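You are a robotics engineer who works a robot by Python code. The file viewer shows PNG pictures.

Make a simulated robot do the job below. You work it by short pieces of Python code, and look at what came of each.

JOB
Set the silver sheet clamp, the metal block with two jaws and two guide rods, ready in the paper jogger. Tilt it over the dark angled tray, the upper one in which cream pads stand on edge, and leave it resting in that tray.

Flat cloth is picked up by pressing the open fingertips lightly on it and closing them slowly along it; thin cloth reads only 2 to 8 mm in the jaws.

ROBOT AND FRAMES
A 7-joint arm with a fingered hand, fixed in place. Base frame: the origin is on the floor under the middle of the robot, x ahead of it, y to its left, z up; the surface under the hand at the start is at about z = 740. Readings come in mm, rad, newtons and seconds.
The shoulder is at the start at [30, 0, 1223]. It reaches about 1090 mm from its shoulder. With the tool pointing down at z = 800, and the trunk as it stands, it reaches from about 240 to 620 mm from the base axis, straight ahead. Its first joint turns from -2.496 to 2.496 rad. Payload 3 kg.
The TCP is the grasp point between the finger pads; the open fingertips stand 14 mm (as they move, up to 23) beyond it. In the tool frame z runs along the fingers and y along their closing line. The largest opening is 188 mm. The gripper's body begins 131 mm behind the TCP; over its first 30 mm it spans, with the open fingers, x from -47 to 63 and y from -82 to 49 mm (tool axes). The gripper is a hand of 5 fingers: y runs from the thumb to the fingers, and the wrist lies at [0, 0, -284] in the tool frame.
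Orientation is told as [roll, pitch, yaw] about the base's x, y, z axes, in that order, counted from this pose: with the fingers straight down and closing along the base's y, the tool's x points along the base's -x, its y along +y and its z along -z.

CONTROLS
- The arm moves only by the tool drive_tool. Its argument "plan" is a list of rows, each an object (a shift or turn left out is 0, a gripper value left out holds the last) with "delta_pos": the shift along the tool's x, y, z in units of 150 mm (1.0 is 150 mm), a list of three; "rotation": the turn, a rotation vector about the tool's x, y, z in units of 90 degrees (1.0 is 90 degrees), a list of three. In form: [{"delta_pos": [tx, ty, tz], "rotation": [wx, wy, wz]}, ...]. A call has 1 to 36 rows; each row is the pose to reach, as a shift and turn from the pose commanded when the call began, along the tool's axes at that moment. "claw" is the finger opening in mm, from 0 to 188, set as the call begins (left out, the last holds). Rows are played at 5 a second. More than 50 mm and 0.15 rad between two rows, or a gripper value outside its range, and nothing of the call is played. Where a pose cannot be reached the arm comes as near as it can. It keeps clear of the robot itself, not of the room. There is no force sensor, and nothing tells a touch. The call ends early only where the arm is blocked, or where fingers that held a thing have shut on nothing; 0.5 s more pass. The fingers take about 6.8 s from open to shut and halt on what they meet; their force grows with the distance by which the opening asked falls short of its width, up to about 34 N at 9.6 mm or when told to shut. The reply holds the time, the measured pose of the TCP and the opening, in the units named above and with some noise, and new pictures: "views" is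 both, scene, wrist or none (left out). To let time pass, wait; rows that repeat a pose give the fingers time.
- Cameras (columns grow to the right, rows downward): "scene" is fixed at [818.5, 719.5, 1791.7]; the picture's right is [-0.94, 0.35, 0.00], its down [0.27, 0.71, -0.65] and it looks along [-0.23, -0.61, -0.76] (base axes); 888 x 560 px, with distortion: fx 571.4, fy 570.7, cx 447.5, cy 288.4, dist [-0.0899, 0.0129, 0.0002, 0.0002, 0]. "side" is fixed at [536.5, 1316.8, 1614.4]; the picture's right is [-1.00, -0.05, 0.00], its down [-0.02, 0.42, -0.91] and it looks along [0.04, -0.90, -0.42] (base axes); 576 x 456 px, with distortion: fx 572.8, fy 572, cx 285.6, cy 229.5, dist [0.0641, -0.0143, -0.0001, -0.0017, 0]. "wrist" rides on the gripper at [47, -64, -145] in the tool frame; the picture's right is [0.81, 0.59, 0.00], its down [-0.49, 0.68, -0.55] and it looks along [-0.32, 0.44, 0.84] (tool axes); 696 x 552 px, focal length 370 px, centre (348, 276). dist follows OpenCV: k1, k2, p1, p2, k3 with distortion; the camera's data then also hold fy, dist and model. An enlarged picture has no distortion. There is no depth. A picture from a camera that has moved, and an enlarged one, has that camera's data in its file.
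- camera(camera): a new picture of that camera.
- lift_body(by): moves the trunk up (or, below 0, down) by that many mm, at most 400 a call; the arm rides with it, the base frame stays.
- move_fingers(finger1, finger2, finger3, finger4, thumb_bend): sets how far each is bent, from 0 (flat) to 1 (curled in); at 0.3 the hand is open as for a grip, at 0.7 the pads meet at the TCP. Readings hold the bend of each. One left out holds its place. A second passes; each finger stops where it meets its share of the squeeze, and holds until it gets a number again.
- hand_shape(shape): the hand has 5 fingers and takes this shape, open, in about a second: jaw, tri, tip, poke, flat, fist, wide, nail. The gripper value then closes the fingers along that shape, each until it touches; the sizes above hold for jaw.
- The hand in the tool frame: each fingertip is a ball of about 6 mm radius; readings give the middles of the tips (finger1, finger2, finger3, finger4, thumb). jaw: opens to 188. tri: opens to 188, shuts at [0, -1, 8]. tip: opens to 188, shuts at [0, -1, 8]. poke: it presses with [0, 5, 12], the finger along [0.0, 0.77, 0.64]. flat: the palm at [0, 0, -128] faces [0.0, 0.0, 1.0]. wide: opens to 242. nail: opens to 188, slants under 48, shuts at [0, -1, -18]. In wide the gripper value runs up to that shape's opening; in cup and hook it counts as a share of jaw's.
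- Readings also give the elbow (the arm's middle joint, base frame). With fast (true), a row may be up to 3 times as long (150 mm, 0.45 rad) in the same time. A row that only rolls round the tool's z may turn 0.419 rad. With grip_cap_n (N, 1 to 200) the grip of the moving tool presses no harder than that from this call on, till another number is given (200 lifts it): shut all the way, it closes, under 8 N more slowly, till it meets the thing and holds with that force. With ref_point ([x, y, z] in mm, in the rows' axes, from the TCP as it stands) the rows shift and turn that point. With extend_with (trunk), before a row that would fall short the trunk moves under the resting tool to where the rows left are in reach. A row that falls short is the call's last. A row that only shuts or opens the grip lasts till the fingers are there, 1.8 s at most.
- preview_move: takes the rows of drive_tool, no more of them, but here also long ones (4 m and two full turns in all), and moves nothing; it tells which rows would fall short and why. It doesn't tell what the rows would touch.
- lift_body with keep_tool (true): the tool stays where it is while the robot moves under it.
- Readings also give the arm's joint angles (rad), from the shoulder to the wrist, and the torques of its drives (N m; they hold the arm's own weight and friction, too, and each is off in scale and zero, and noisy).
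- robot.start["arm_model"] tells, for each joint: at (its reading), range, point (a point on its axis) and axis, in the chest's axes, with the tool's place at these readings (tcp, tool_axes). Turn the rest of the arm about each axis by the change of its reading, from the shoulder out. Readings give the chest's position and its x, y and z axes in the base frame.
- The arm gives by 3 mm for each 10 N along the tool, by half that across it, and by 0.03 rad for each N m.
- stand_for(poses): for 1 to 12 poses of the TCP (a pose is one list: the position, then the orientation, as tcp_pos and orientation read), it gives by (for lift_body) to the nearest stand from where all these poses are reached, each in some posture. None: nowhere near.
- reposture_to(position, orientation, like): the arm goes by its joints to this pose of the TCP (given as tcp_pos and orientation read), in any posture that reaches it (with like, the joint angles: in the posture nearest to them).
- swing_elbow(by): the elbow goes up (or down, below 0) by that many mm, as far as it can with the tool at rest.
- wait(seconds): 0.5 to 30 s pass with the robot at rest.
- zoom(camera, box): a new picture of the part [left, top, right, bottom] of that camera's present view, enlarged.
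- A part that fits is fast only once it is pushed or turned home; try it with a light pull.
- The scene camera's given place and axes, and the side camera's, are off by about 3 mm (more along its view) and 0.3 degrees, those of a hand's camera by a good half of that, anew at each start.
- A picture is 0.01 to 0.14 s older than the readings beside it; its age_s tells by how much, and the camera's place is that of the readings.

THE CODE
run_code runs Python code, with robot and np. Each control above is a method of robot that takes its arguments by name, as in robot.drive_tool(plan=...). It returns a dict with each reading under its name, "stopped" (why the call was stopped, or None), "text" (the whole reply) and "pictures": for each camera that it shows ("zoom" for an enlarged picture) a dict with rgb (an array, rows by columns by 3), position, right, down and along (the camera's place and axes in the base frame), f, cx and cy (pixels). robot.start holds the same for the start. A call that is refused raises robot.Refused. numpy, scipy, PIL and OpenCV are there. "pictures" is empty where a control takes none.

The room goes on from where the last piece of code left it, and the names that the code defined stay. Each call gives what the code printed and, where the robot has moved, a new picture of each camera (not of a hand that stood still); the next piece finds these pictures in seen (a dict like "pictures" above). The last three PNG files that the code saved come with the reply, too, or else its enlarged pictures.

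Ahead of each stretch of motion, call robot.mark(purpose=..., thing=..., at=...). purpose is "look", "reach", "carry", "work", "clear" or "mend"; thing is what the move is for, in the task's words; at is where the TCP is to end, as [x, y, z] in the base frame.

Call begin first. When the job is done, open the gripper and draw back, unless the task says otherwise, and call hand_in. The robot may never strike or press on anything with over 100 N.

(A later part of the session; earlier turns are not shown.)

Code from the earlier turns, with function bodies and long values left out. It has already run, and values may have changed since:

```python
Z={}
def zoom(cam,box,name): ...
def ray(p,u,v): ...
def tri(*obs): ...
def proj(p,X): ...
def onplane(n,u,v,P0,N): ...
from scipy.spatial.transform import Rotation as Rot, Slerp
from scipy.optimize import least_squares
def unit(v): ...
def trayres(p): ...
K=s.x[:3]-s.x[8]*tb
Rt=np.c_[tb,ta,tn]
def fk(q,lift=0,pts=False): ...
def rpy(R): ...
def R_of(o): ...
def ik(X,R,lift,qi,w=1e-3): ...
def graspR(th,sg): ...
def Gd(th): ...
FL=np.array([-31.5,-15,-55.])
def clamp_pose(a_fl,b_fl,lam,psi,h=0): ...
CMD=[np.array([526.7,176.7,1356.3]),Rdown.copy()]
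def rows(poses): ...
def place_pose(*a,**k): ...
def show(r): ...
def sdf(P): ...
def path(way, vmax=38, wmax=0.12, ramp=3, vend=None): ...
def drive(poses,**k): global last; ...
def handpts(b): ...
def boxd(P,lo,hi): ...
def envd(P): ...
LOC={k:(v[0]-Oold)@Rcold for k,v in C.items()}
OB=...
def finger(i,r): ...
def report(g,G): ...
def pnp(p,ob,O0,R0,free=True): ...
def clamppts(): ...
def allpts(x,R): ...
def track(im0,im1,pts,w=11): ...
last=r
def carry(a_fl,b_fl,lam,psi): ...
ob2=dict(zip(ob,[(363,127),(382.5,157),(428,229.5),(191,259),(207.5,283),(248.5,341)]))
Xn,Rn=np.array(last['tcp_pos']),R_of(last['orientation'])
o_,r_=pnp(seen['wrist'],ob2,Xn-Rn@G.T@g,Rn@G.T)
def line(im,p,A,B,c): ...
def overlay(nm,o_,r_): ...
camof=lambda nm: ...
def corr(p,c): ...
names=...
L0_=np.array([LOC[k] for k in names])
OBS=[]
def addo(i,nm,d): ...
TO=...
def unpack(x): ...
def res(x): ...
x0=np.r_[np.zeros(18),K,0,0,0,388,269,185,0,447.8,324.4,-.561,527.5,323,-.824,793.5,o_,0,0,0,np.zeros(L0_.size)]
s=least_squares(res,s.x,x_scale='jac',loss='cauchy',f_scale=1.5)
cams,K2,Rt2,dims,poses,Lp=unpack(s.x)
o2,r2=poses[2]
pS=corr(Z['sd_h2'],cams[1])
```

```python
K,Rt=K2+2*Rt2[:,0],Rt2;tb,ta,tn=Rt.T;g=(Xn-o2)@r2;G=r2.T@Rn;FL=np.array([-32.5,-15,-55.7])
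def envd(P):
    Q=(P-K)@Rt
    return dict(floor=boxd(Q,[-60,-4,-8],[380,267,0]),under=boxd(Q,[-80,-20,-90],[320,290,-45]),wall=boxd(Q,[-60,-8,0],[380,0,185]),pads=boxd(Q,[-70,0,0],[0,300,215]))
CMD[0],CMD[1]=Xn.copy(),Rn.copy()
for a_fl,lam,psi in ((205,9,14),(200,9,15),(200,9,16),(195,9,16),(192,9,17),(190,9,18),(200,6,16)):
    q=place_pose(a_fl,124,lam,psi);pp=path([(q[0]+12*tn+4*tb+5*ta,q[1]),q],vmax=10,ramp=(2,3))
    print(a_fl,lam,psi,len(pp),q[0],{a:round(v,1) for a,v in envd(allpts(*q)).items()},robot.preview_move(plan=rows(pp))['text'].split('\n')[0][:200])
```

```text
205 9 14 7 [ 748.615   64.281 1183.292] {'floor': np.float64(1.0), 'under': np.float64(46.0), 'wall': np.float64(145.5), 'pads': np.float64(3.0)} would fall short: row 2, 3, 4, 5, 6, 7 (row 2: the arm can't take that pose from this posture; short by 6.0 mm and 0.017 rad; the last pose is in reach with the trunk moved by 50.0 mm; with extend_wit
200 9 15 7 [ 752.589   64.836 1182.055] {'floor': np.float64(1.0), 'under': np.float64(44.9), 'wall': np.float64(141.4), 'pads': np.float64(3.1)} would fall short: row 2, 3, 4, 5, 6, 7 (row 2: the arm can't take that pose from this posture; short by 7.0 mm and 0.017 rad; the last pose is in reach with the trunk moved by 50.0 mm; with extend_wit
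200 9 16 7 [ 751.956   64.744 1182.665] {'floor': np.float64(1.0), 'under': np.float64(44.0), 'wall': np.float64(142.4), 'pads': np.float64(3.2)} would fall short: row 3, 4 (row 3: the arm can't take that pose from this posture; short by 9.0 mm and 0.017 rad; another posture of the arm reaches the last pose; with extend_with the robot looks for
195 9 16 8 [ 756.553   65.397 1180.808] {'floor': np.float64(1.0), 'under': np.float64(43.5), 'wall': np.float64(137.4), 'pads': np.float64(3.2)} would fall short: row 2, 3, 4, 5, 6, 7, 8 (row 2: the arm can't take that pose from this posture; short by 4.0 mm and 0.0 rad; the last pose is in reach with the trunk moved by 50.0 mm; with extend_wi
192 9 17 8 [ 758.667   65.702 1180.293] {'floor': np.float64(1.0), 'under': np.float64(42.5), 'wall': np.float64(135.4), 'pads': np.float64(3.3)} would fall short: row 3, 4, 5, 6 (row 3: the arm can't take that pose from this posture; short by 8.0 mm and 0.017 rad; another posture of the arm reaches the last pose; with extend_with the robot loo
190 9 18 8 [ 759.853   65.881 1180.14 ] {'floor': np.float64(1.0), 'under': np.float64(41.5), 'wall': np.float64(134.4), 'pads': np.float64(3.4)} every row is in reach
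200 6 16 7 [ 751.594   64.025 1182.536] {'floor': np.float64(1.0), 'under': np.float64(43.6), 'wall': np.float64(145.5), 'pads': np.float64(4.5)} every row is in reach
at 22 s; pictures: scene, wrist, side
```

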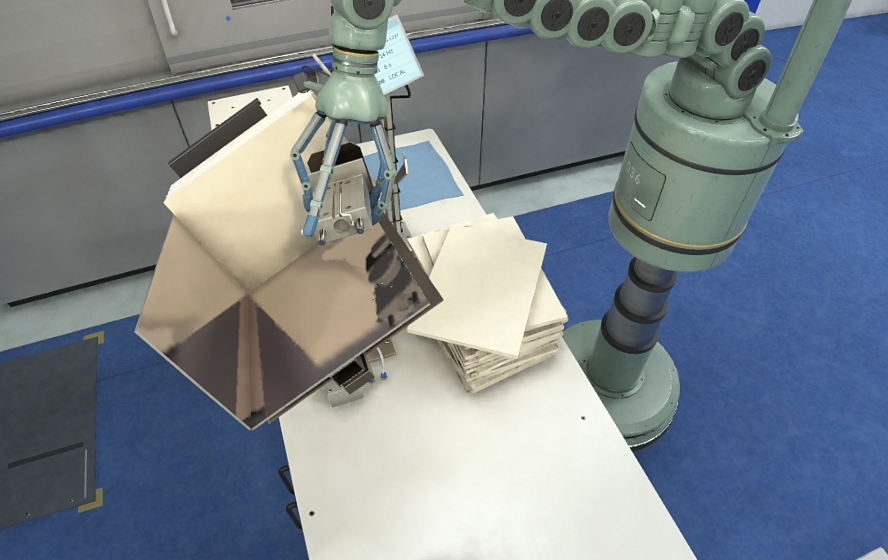

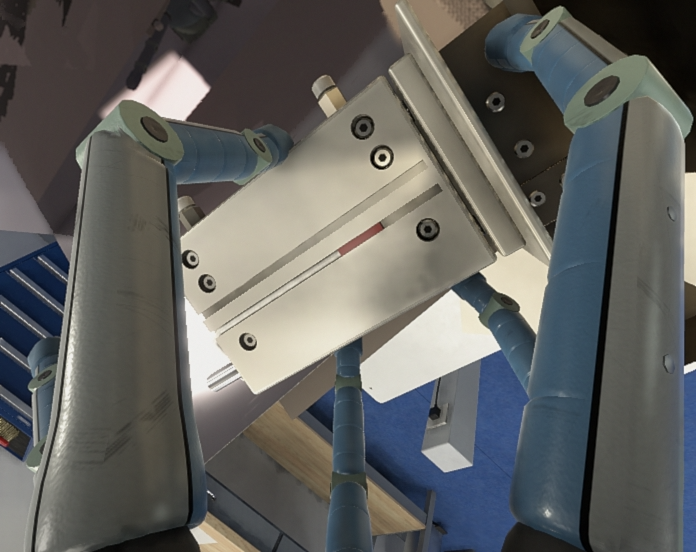

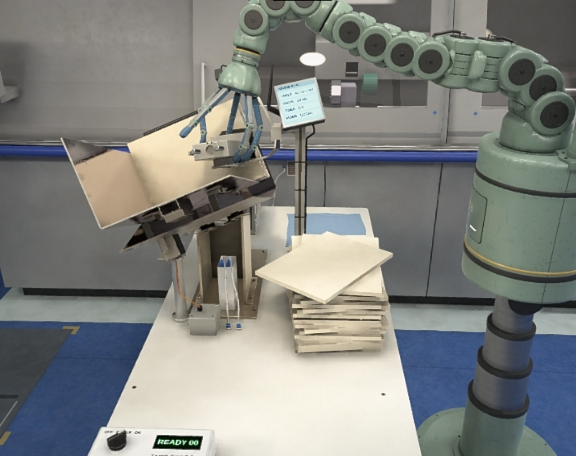

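```python
q=place_pose(204,124,8,16,h=-1.5);pp=path([(q[0]+13*tn+5*tb+11*ta,q[1]),q],vmax=10,ramp=(2,3.5))
t=robot.preview_move(plan=rows(pp))['text'];print(t[:250])
if t.startswith('every'):
    robot.mark(purpose='carry',thing='silver sheet clamp',at=[round(float(v)) for v in q[0]])
    r=drive(pp)
    Xn,Rn=np.array(r['tcp_pos']),R_of(r['orientation'])
    print('foot',(Xn+Rn@G.T@(FL-g)-K)@Rt,Rt.T@Rn@G.T)
    zoom('scene',[270,150,440,320],'sc_p');zoom('side',[170,125,290,220],'sd_p')
```

```text
every row is in reach
fingertips at the last pose, as now bent (base frame): [[762.0, -22.0, 1154.0], [705.0, 49.0, 1155.0], [714.0, 105.0, 1173.0], [805.0, 180.0, 1250.0], [795.0, 57.0, 1182.0]]
{'stopped': None, 'clock': 23.3, 'tcp_pos': [746.3, 65.0, 1183.2], 'orientation': [-0.203, -0.312, 1.407], 'gripper_width': 76.0, 'bend': [0.33, 0.51, 0.52, 0.0, 0.56], 'fingertips': [[87.6, -28.5, 6.6], [28.6, 39.9, 10.4], [-29.2, 40.2, 10.4], [-138.7, -45.7, -17.6], [-0.9, -49.4, 10.9]], 'joint angles': [-0.108, 0.536, 0.117, -0.14, 0.318, 0.618, -2.943], 'joint torques': [-1.2, -20.32, -2.61, -5.54, 1.21, 0.78, 0.1], 'elbow': [468.3, -14.0, 1434.6], 'chest position': [1.5, -0.3, 1313.2]}
err [-1.265  0.492  0.366] [-0.001  0.001 -0.001]
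foot [128.961 236.46   -1.847] [[-0.135  0.99   0.039]
 [-0.952 -0.141  0.272]
 [ 0.275 -0.001  0.961]]
sc_p (562, 888, 3) {'position': array([ 818.5,  719.5, 1791.7]), 'right': array([-0.937,  0.349,  0.   ]), 'down': array([ 0.265,  0.711, -0.651]), 'along': array([-0.228, -0.61 , -0.759]), 'f': 1861.4, 'cx': 749.4, 'cy': 458.0, 'age_s': 0.059}
sd_p (454, 576, 3) {'position': array([ 536.5, 1316.8, 1614.4]), 'right': array([-0.999, -0.048,  0.   ]), 'down': array([-0.02 ,  0.423, -0.906]), 'along': array([ 0.043, -0.905, -0.424]), 'f': 2741.4, 'cx': 553.1, 'cy': 499.6, 'age_s': 0.071}
at 23 s; pictures: scene, wrist, side, sc_p.png, sd_p.png
```

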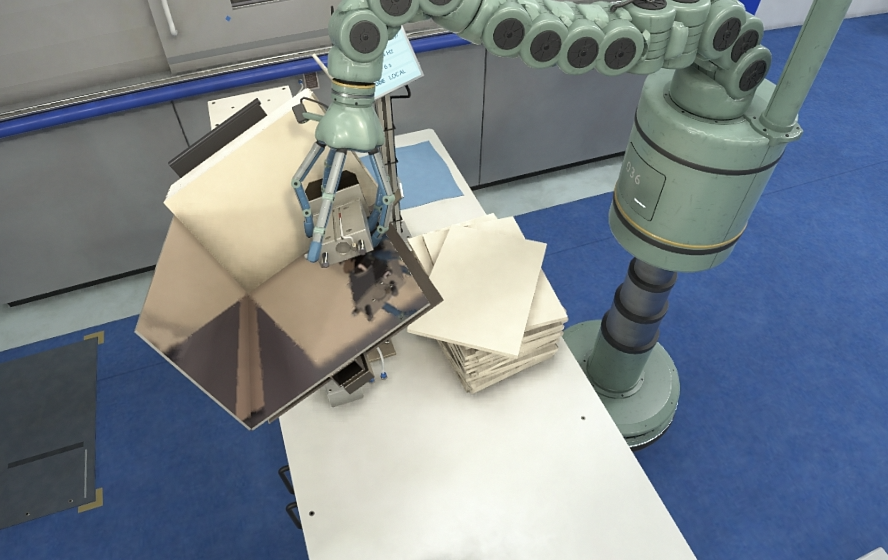

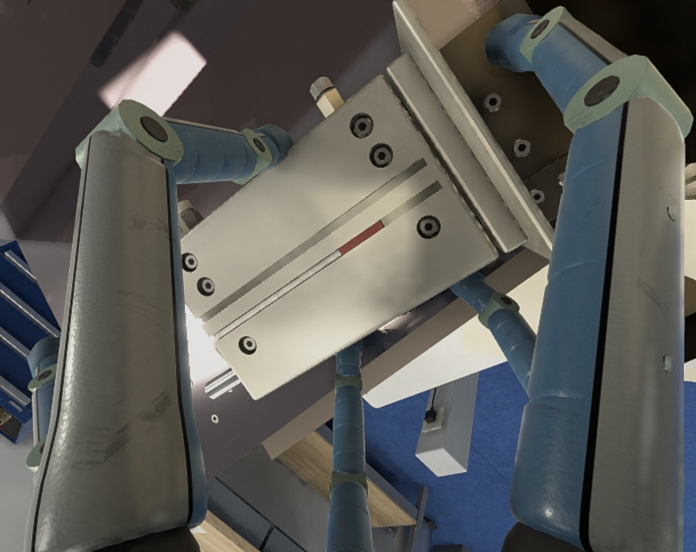

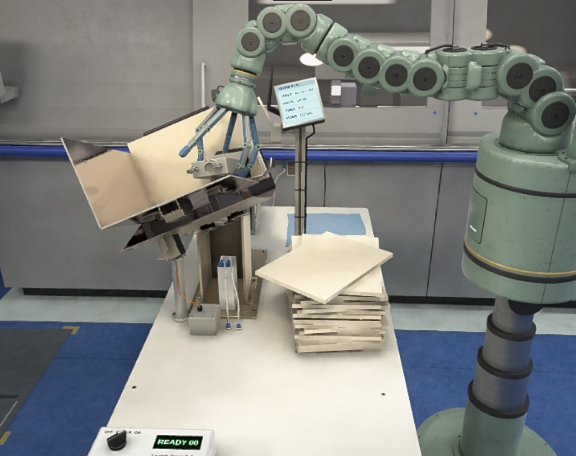

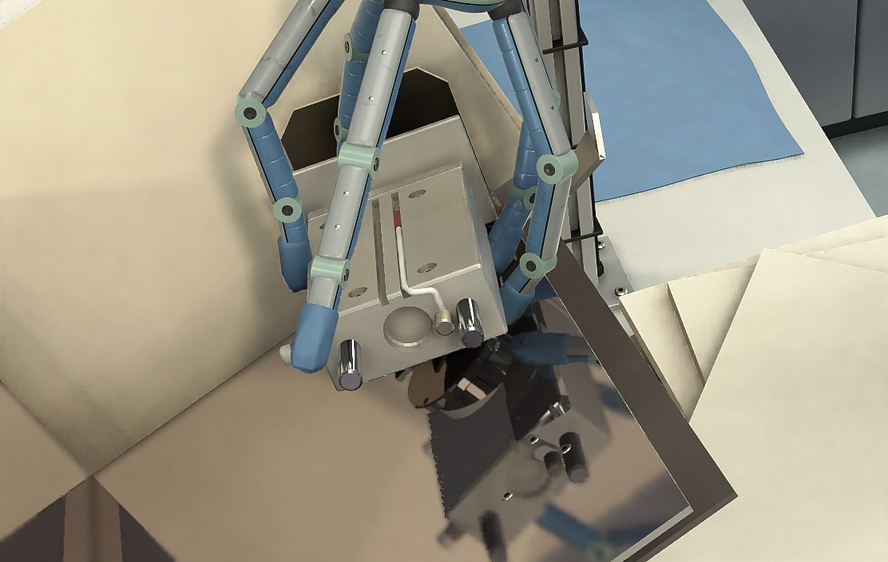

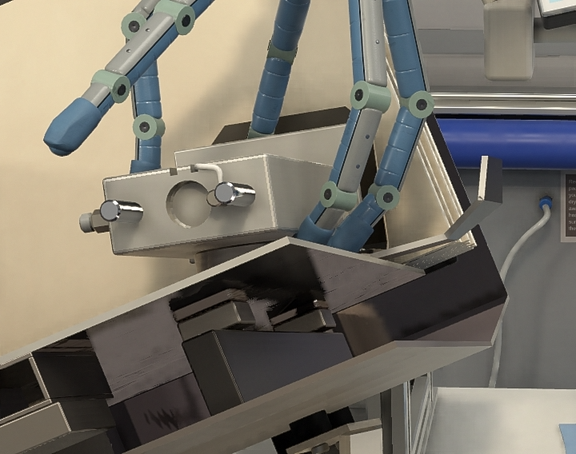

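```python
robot.mark(purpose='clear',thing='silver sheet clamp',at=[round(float(v)) for v in Xn])
r=robot.move_fingers(thumb_bend=0.45);show(r);last=r
zoom('scene',[200,140,440,340],'sc_p');zoom('side',[130,115,290,235],'sd_p')
```

```text
{'stopped': None, 'clock': 24.5, 'tcp_pos': [745.0, 65.2, 1182.0], 'orientation': [-0.205, -0.308, 1.408], 'gripper_width': 81.0, 'bend': [0.33, 0.51, 0.51, 0.0, 0.46], 'fingertips': [[87.6, -28.5, 6.6], [29.2, 40.5, 10.0], [-29.3, 40.7, 10.7], [-138.7, -45.7, -17.6], [0.4, -65.7, 8.0]], 'joint angles': [-0.115, 0.545, 0.122, -0.154, 0.326, 0.627, -2.936], 'joint torques': [0.46, -12.02, -0.81, -2.1, 0.35, -0.33, 0.09], 'elbow': [469.3, -11.6, 1422.9], 'chest position': [-0.0, -0.5, 1313.2]}
sc_p (562, 888, 3) {'position': array([ 818.5,  719.5, 1791.7]), 'right': array([-0.937,  0.349,  0.   ]), 'down': array([ 0.265,  0.711, -0.651]), 'along': array([-0.228, -0.61 , -0.759]), 'f': 1568.7, 'cx': 802.1, 'cy': 417.8, 'age_s': 0.05}
sd_p (454, 576, 3) {'position': array([ 536.5, 1316.8, 1614.4]), 'right': array([-0.999, -0.048,  0.   ]), 'down': array([-0.02 ,  0.423, -0.906]), 'along': array([ 0.043, -0.905, -0.424]), 'f': 2074.5, 'cx': 560.0, 'cy': 424.1, 'age_s': 0.063}
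at 25 s; pictures: scene, wrist, side, sc_p.png, sd_p.png
```

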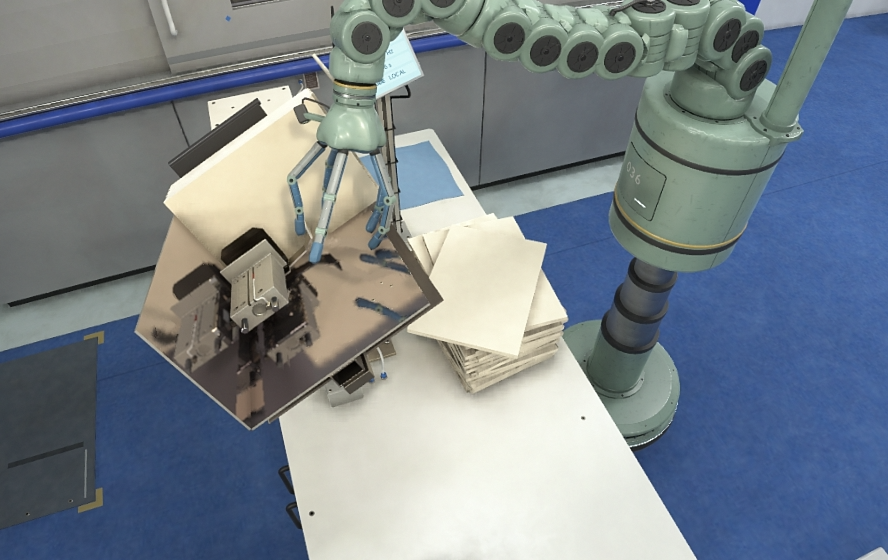

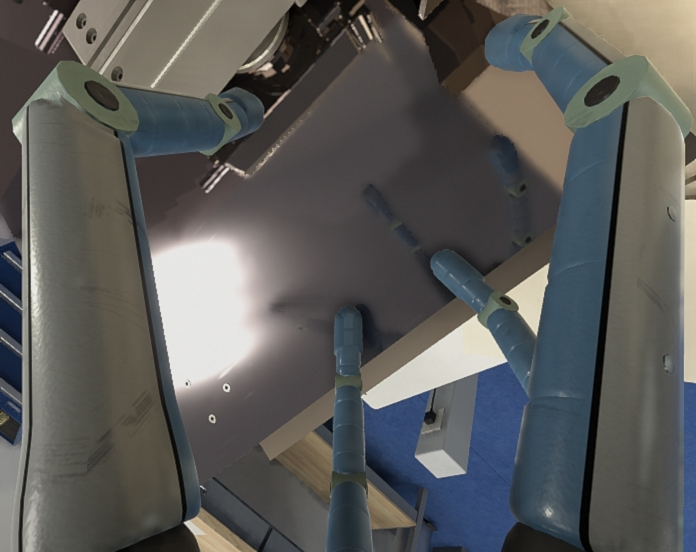

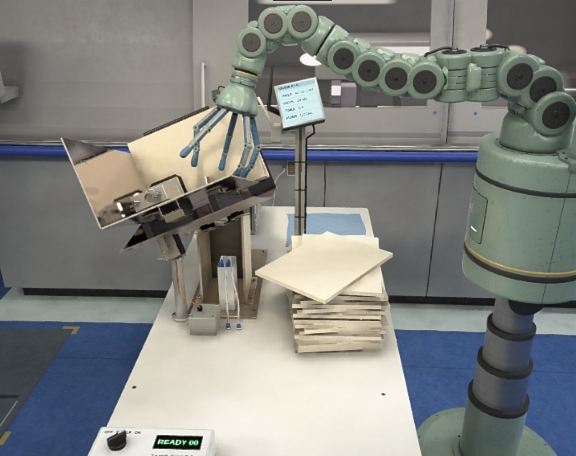

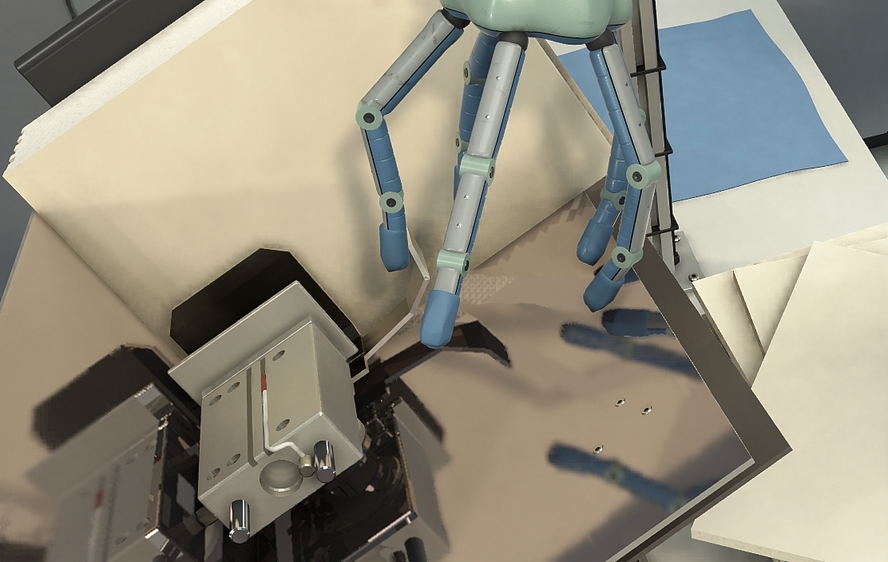

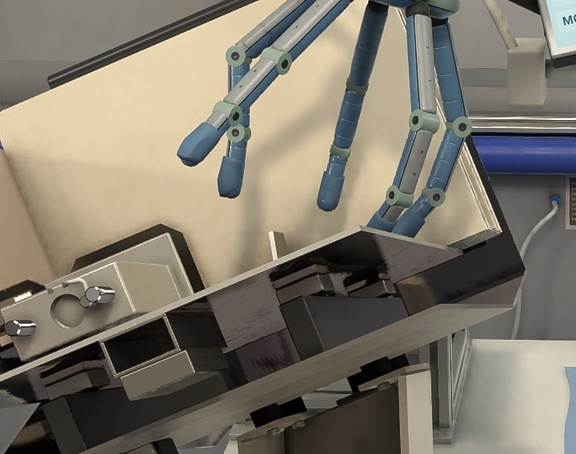

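```python
Xn,Rn=np.array(last['tcp_pos']),R_of(last['orientation']);CMD[0],CMD[1]=Xn.copy(),Rn.copy()
X1=Xn+45*tn+50*tb+60*ta;R1=R_of([-0.2,-0.3,1.33])
X2=np.array([570,140,1330.]);R2=R_of([-0.2,-0.25,1.2])
p1=path([(X1,R1)],vmax=28,ramp=(2,1))
t=robot.preview_move(plan=rows(p1+[(X2,R2)]))['text'];print(t[:200])
for x,R in ((X1,R1),((X1+X2)/2,R2),(X2,R2)):print({a:round(v) for a,v in envd(x+handpts([146,100,100,146,100])@R.T).items()})
if t.startswith('every'):
    robot.mark(purpose='clear',thing='silver sheet clamp',at=X2.tolist())
    r=drive(p1)
    if r['stopped'] is None:
        r=drive(path([(X2,R2)],vmax=17,ramp=(1,4)),claw=188)
    zoom('scene',[120,80,450,440],'sc_f');zoom('side',[50,90,290,260],'sd_f')
```

```text
every row is in reach
fingertips at the last pose, as now bent (base frame): [[567.0, 49.0, 1307.0], [527.0, 131.0, 1306.0], [548.0, 183.0, 1319.0], [654.0, 243.0, 1391.0], [631.0, 114.0, 1335.0]]
{'floor': 65, 'under': 85, 'wall': 199, 'pads': 40}
{'floor': 119, 'under': 117, 'wall': 278, 'pads': 113}
{'floor': 153, 'under': 179, 'wall': 351, 'pads': 192}
{'stopped': None, 'clock': 26.7, 'tcp_pos': [710.6, 86.4, 1260.9], 'orientation': [-0.198, -0.303, 1.33], 'gripper_width': 80.8, 'bend': [0.33, 0.51, 0.51, 0.0, 0.46], 'fingertips': [[87.6, -28.5, 6.6], [29.2, 40.5, 10.0], [-29.3, 40.7, 10.7], [-138.7, -45.7, -17.6], [0.0, -65.6, 7.9]], 'joint angles': [-0.443, 0.499, 0.307, -0.168, 0.274, 0.686, -2.885], 'joint torques': [-0.06, -10.45, -0.98, -1.77, 0.43, -0.44, 0.08], 'elbow': [440.0, 27.4, 1480.2], 'chest position': [-0.6, 0.2, 1314.3]}
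err [ 2.121 -1.612 -0.289] [0.003 0.001 0.001]
{'stopped': None, 'clock': 31.0, 'tcp_pos': [568.9, 139.6, 1331.3], 'orientation': [-0.201, -0.256, 1.207], 'gripper_width': 188.0, 'bend': [0.0, 0.3, 0.3, 0.0, 0.3], 'fingertips': [[138.6, -45.2, -18.8], [59.7, 81.2, 7.3], [-58.7, 81.9, 8.6], [-138.7, -45.7, -17.6], [0.1, -100.4, 8.0]], 'joint angles': [-0.421, 0.147, 0.169, 0.288, -0.225, 0.405, -2.482], 'joint torques': [0.37, -8.52, -4.13, -2.6, 0.05, -0.39, 0.07], 'elbow': [288.1, 29.2, 1675.5], 'chest position': [0.2, 0.5, 1312.8]}
err [-1.1 -0.4  1.3] [ 0.005 -0.003  0.007]
sc_f (562, 888, 3) {'position': array([ 818.5,  719.5, 1791.7]), 'right': array([-0.937,  0.349,  0.   ]), 'down': array([ 0.265,  0.711, -0.651]), 'along': array([-0.228, -0.61 , -0.759]), 'f': 855.5, 'cx': 698.2, 'cy': 326.3, 'age_s': 0.07}
sd_f (454, 576, 3) {'position': array([ 536.5, 1316.8, 1614.4]), 'right': array([-0.999, -0.048,  0.   ]), 'down': array([-0.02 ,  0.423, -0.906]), 'along': array([ 0.043, -0.905, -0.424]), 'f': 1391.6, 'cx': 565.2, 'cy': 359.1, 'age_s': 0.083}
at 31 s; pictures: scene, wrist, side, sc_f.png, sd_f.png
```

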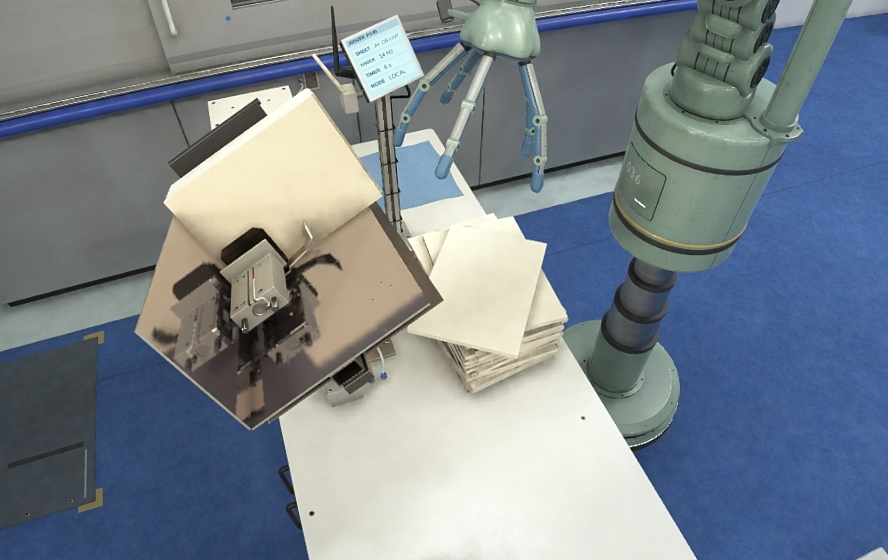

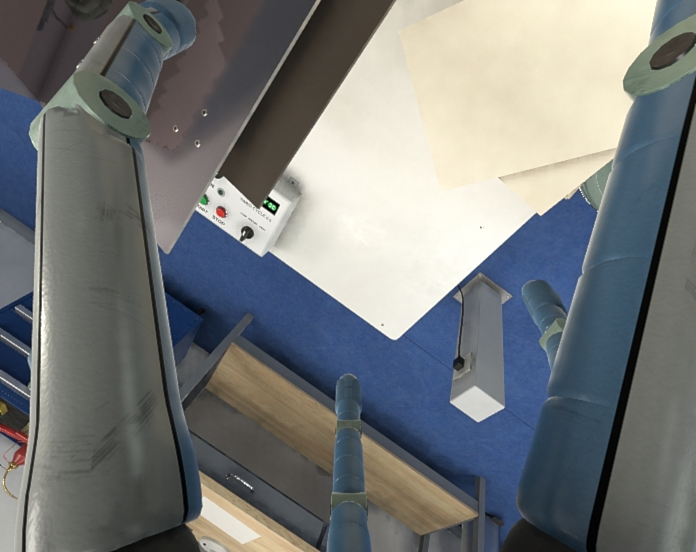

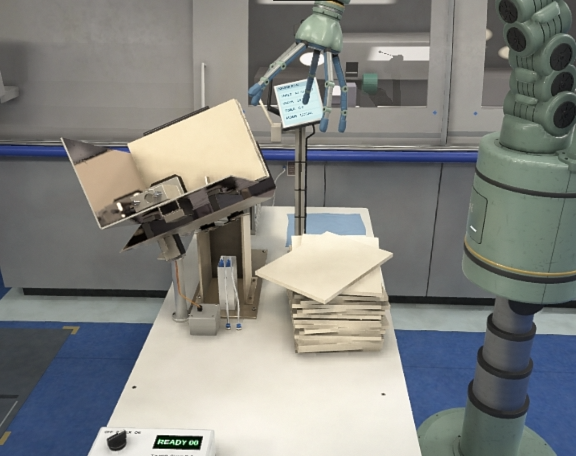

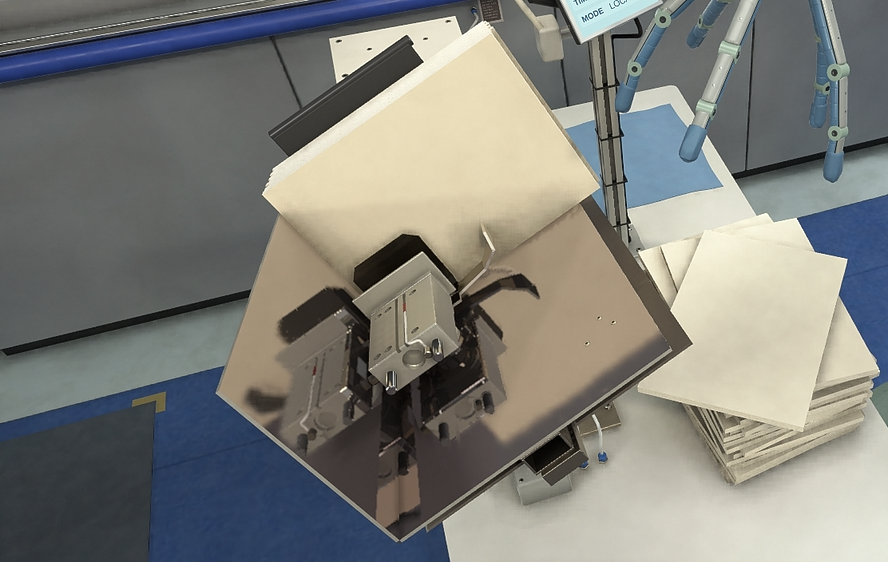

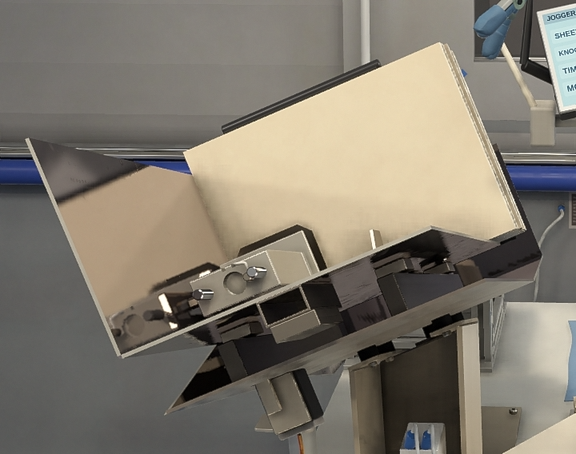

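Request:
hand_in()

```text
Handed in.
```

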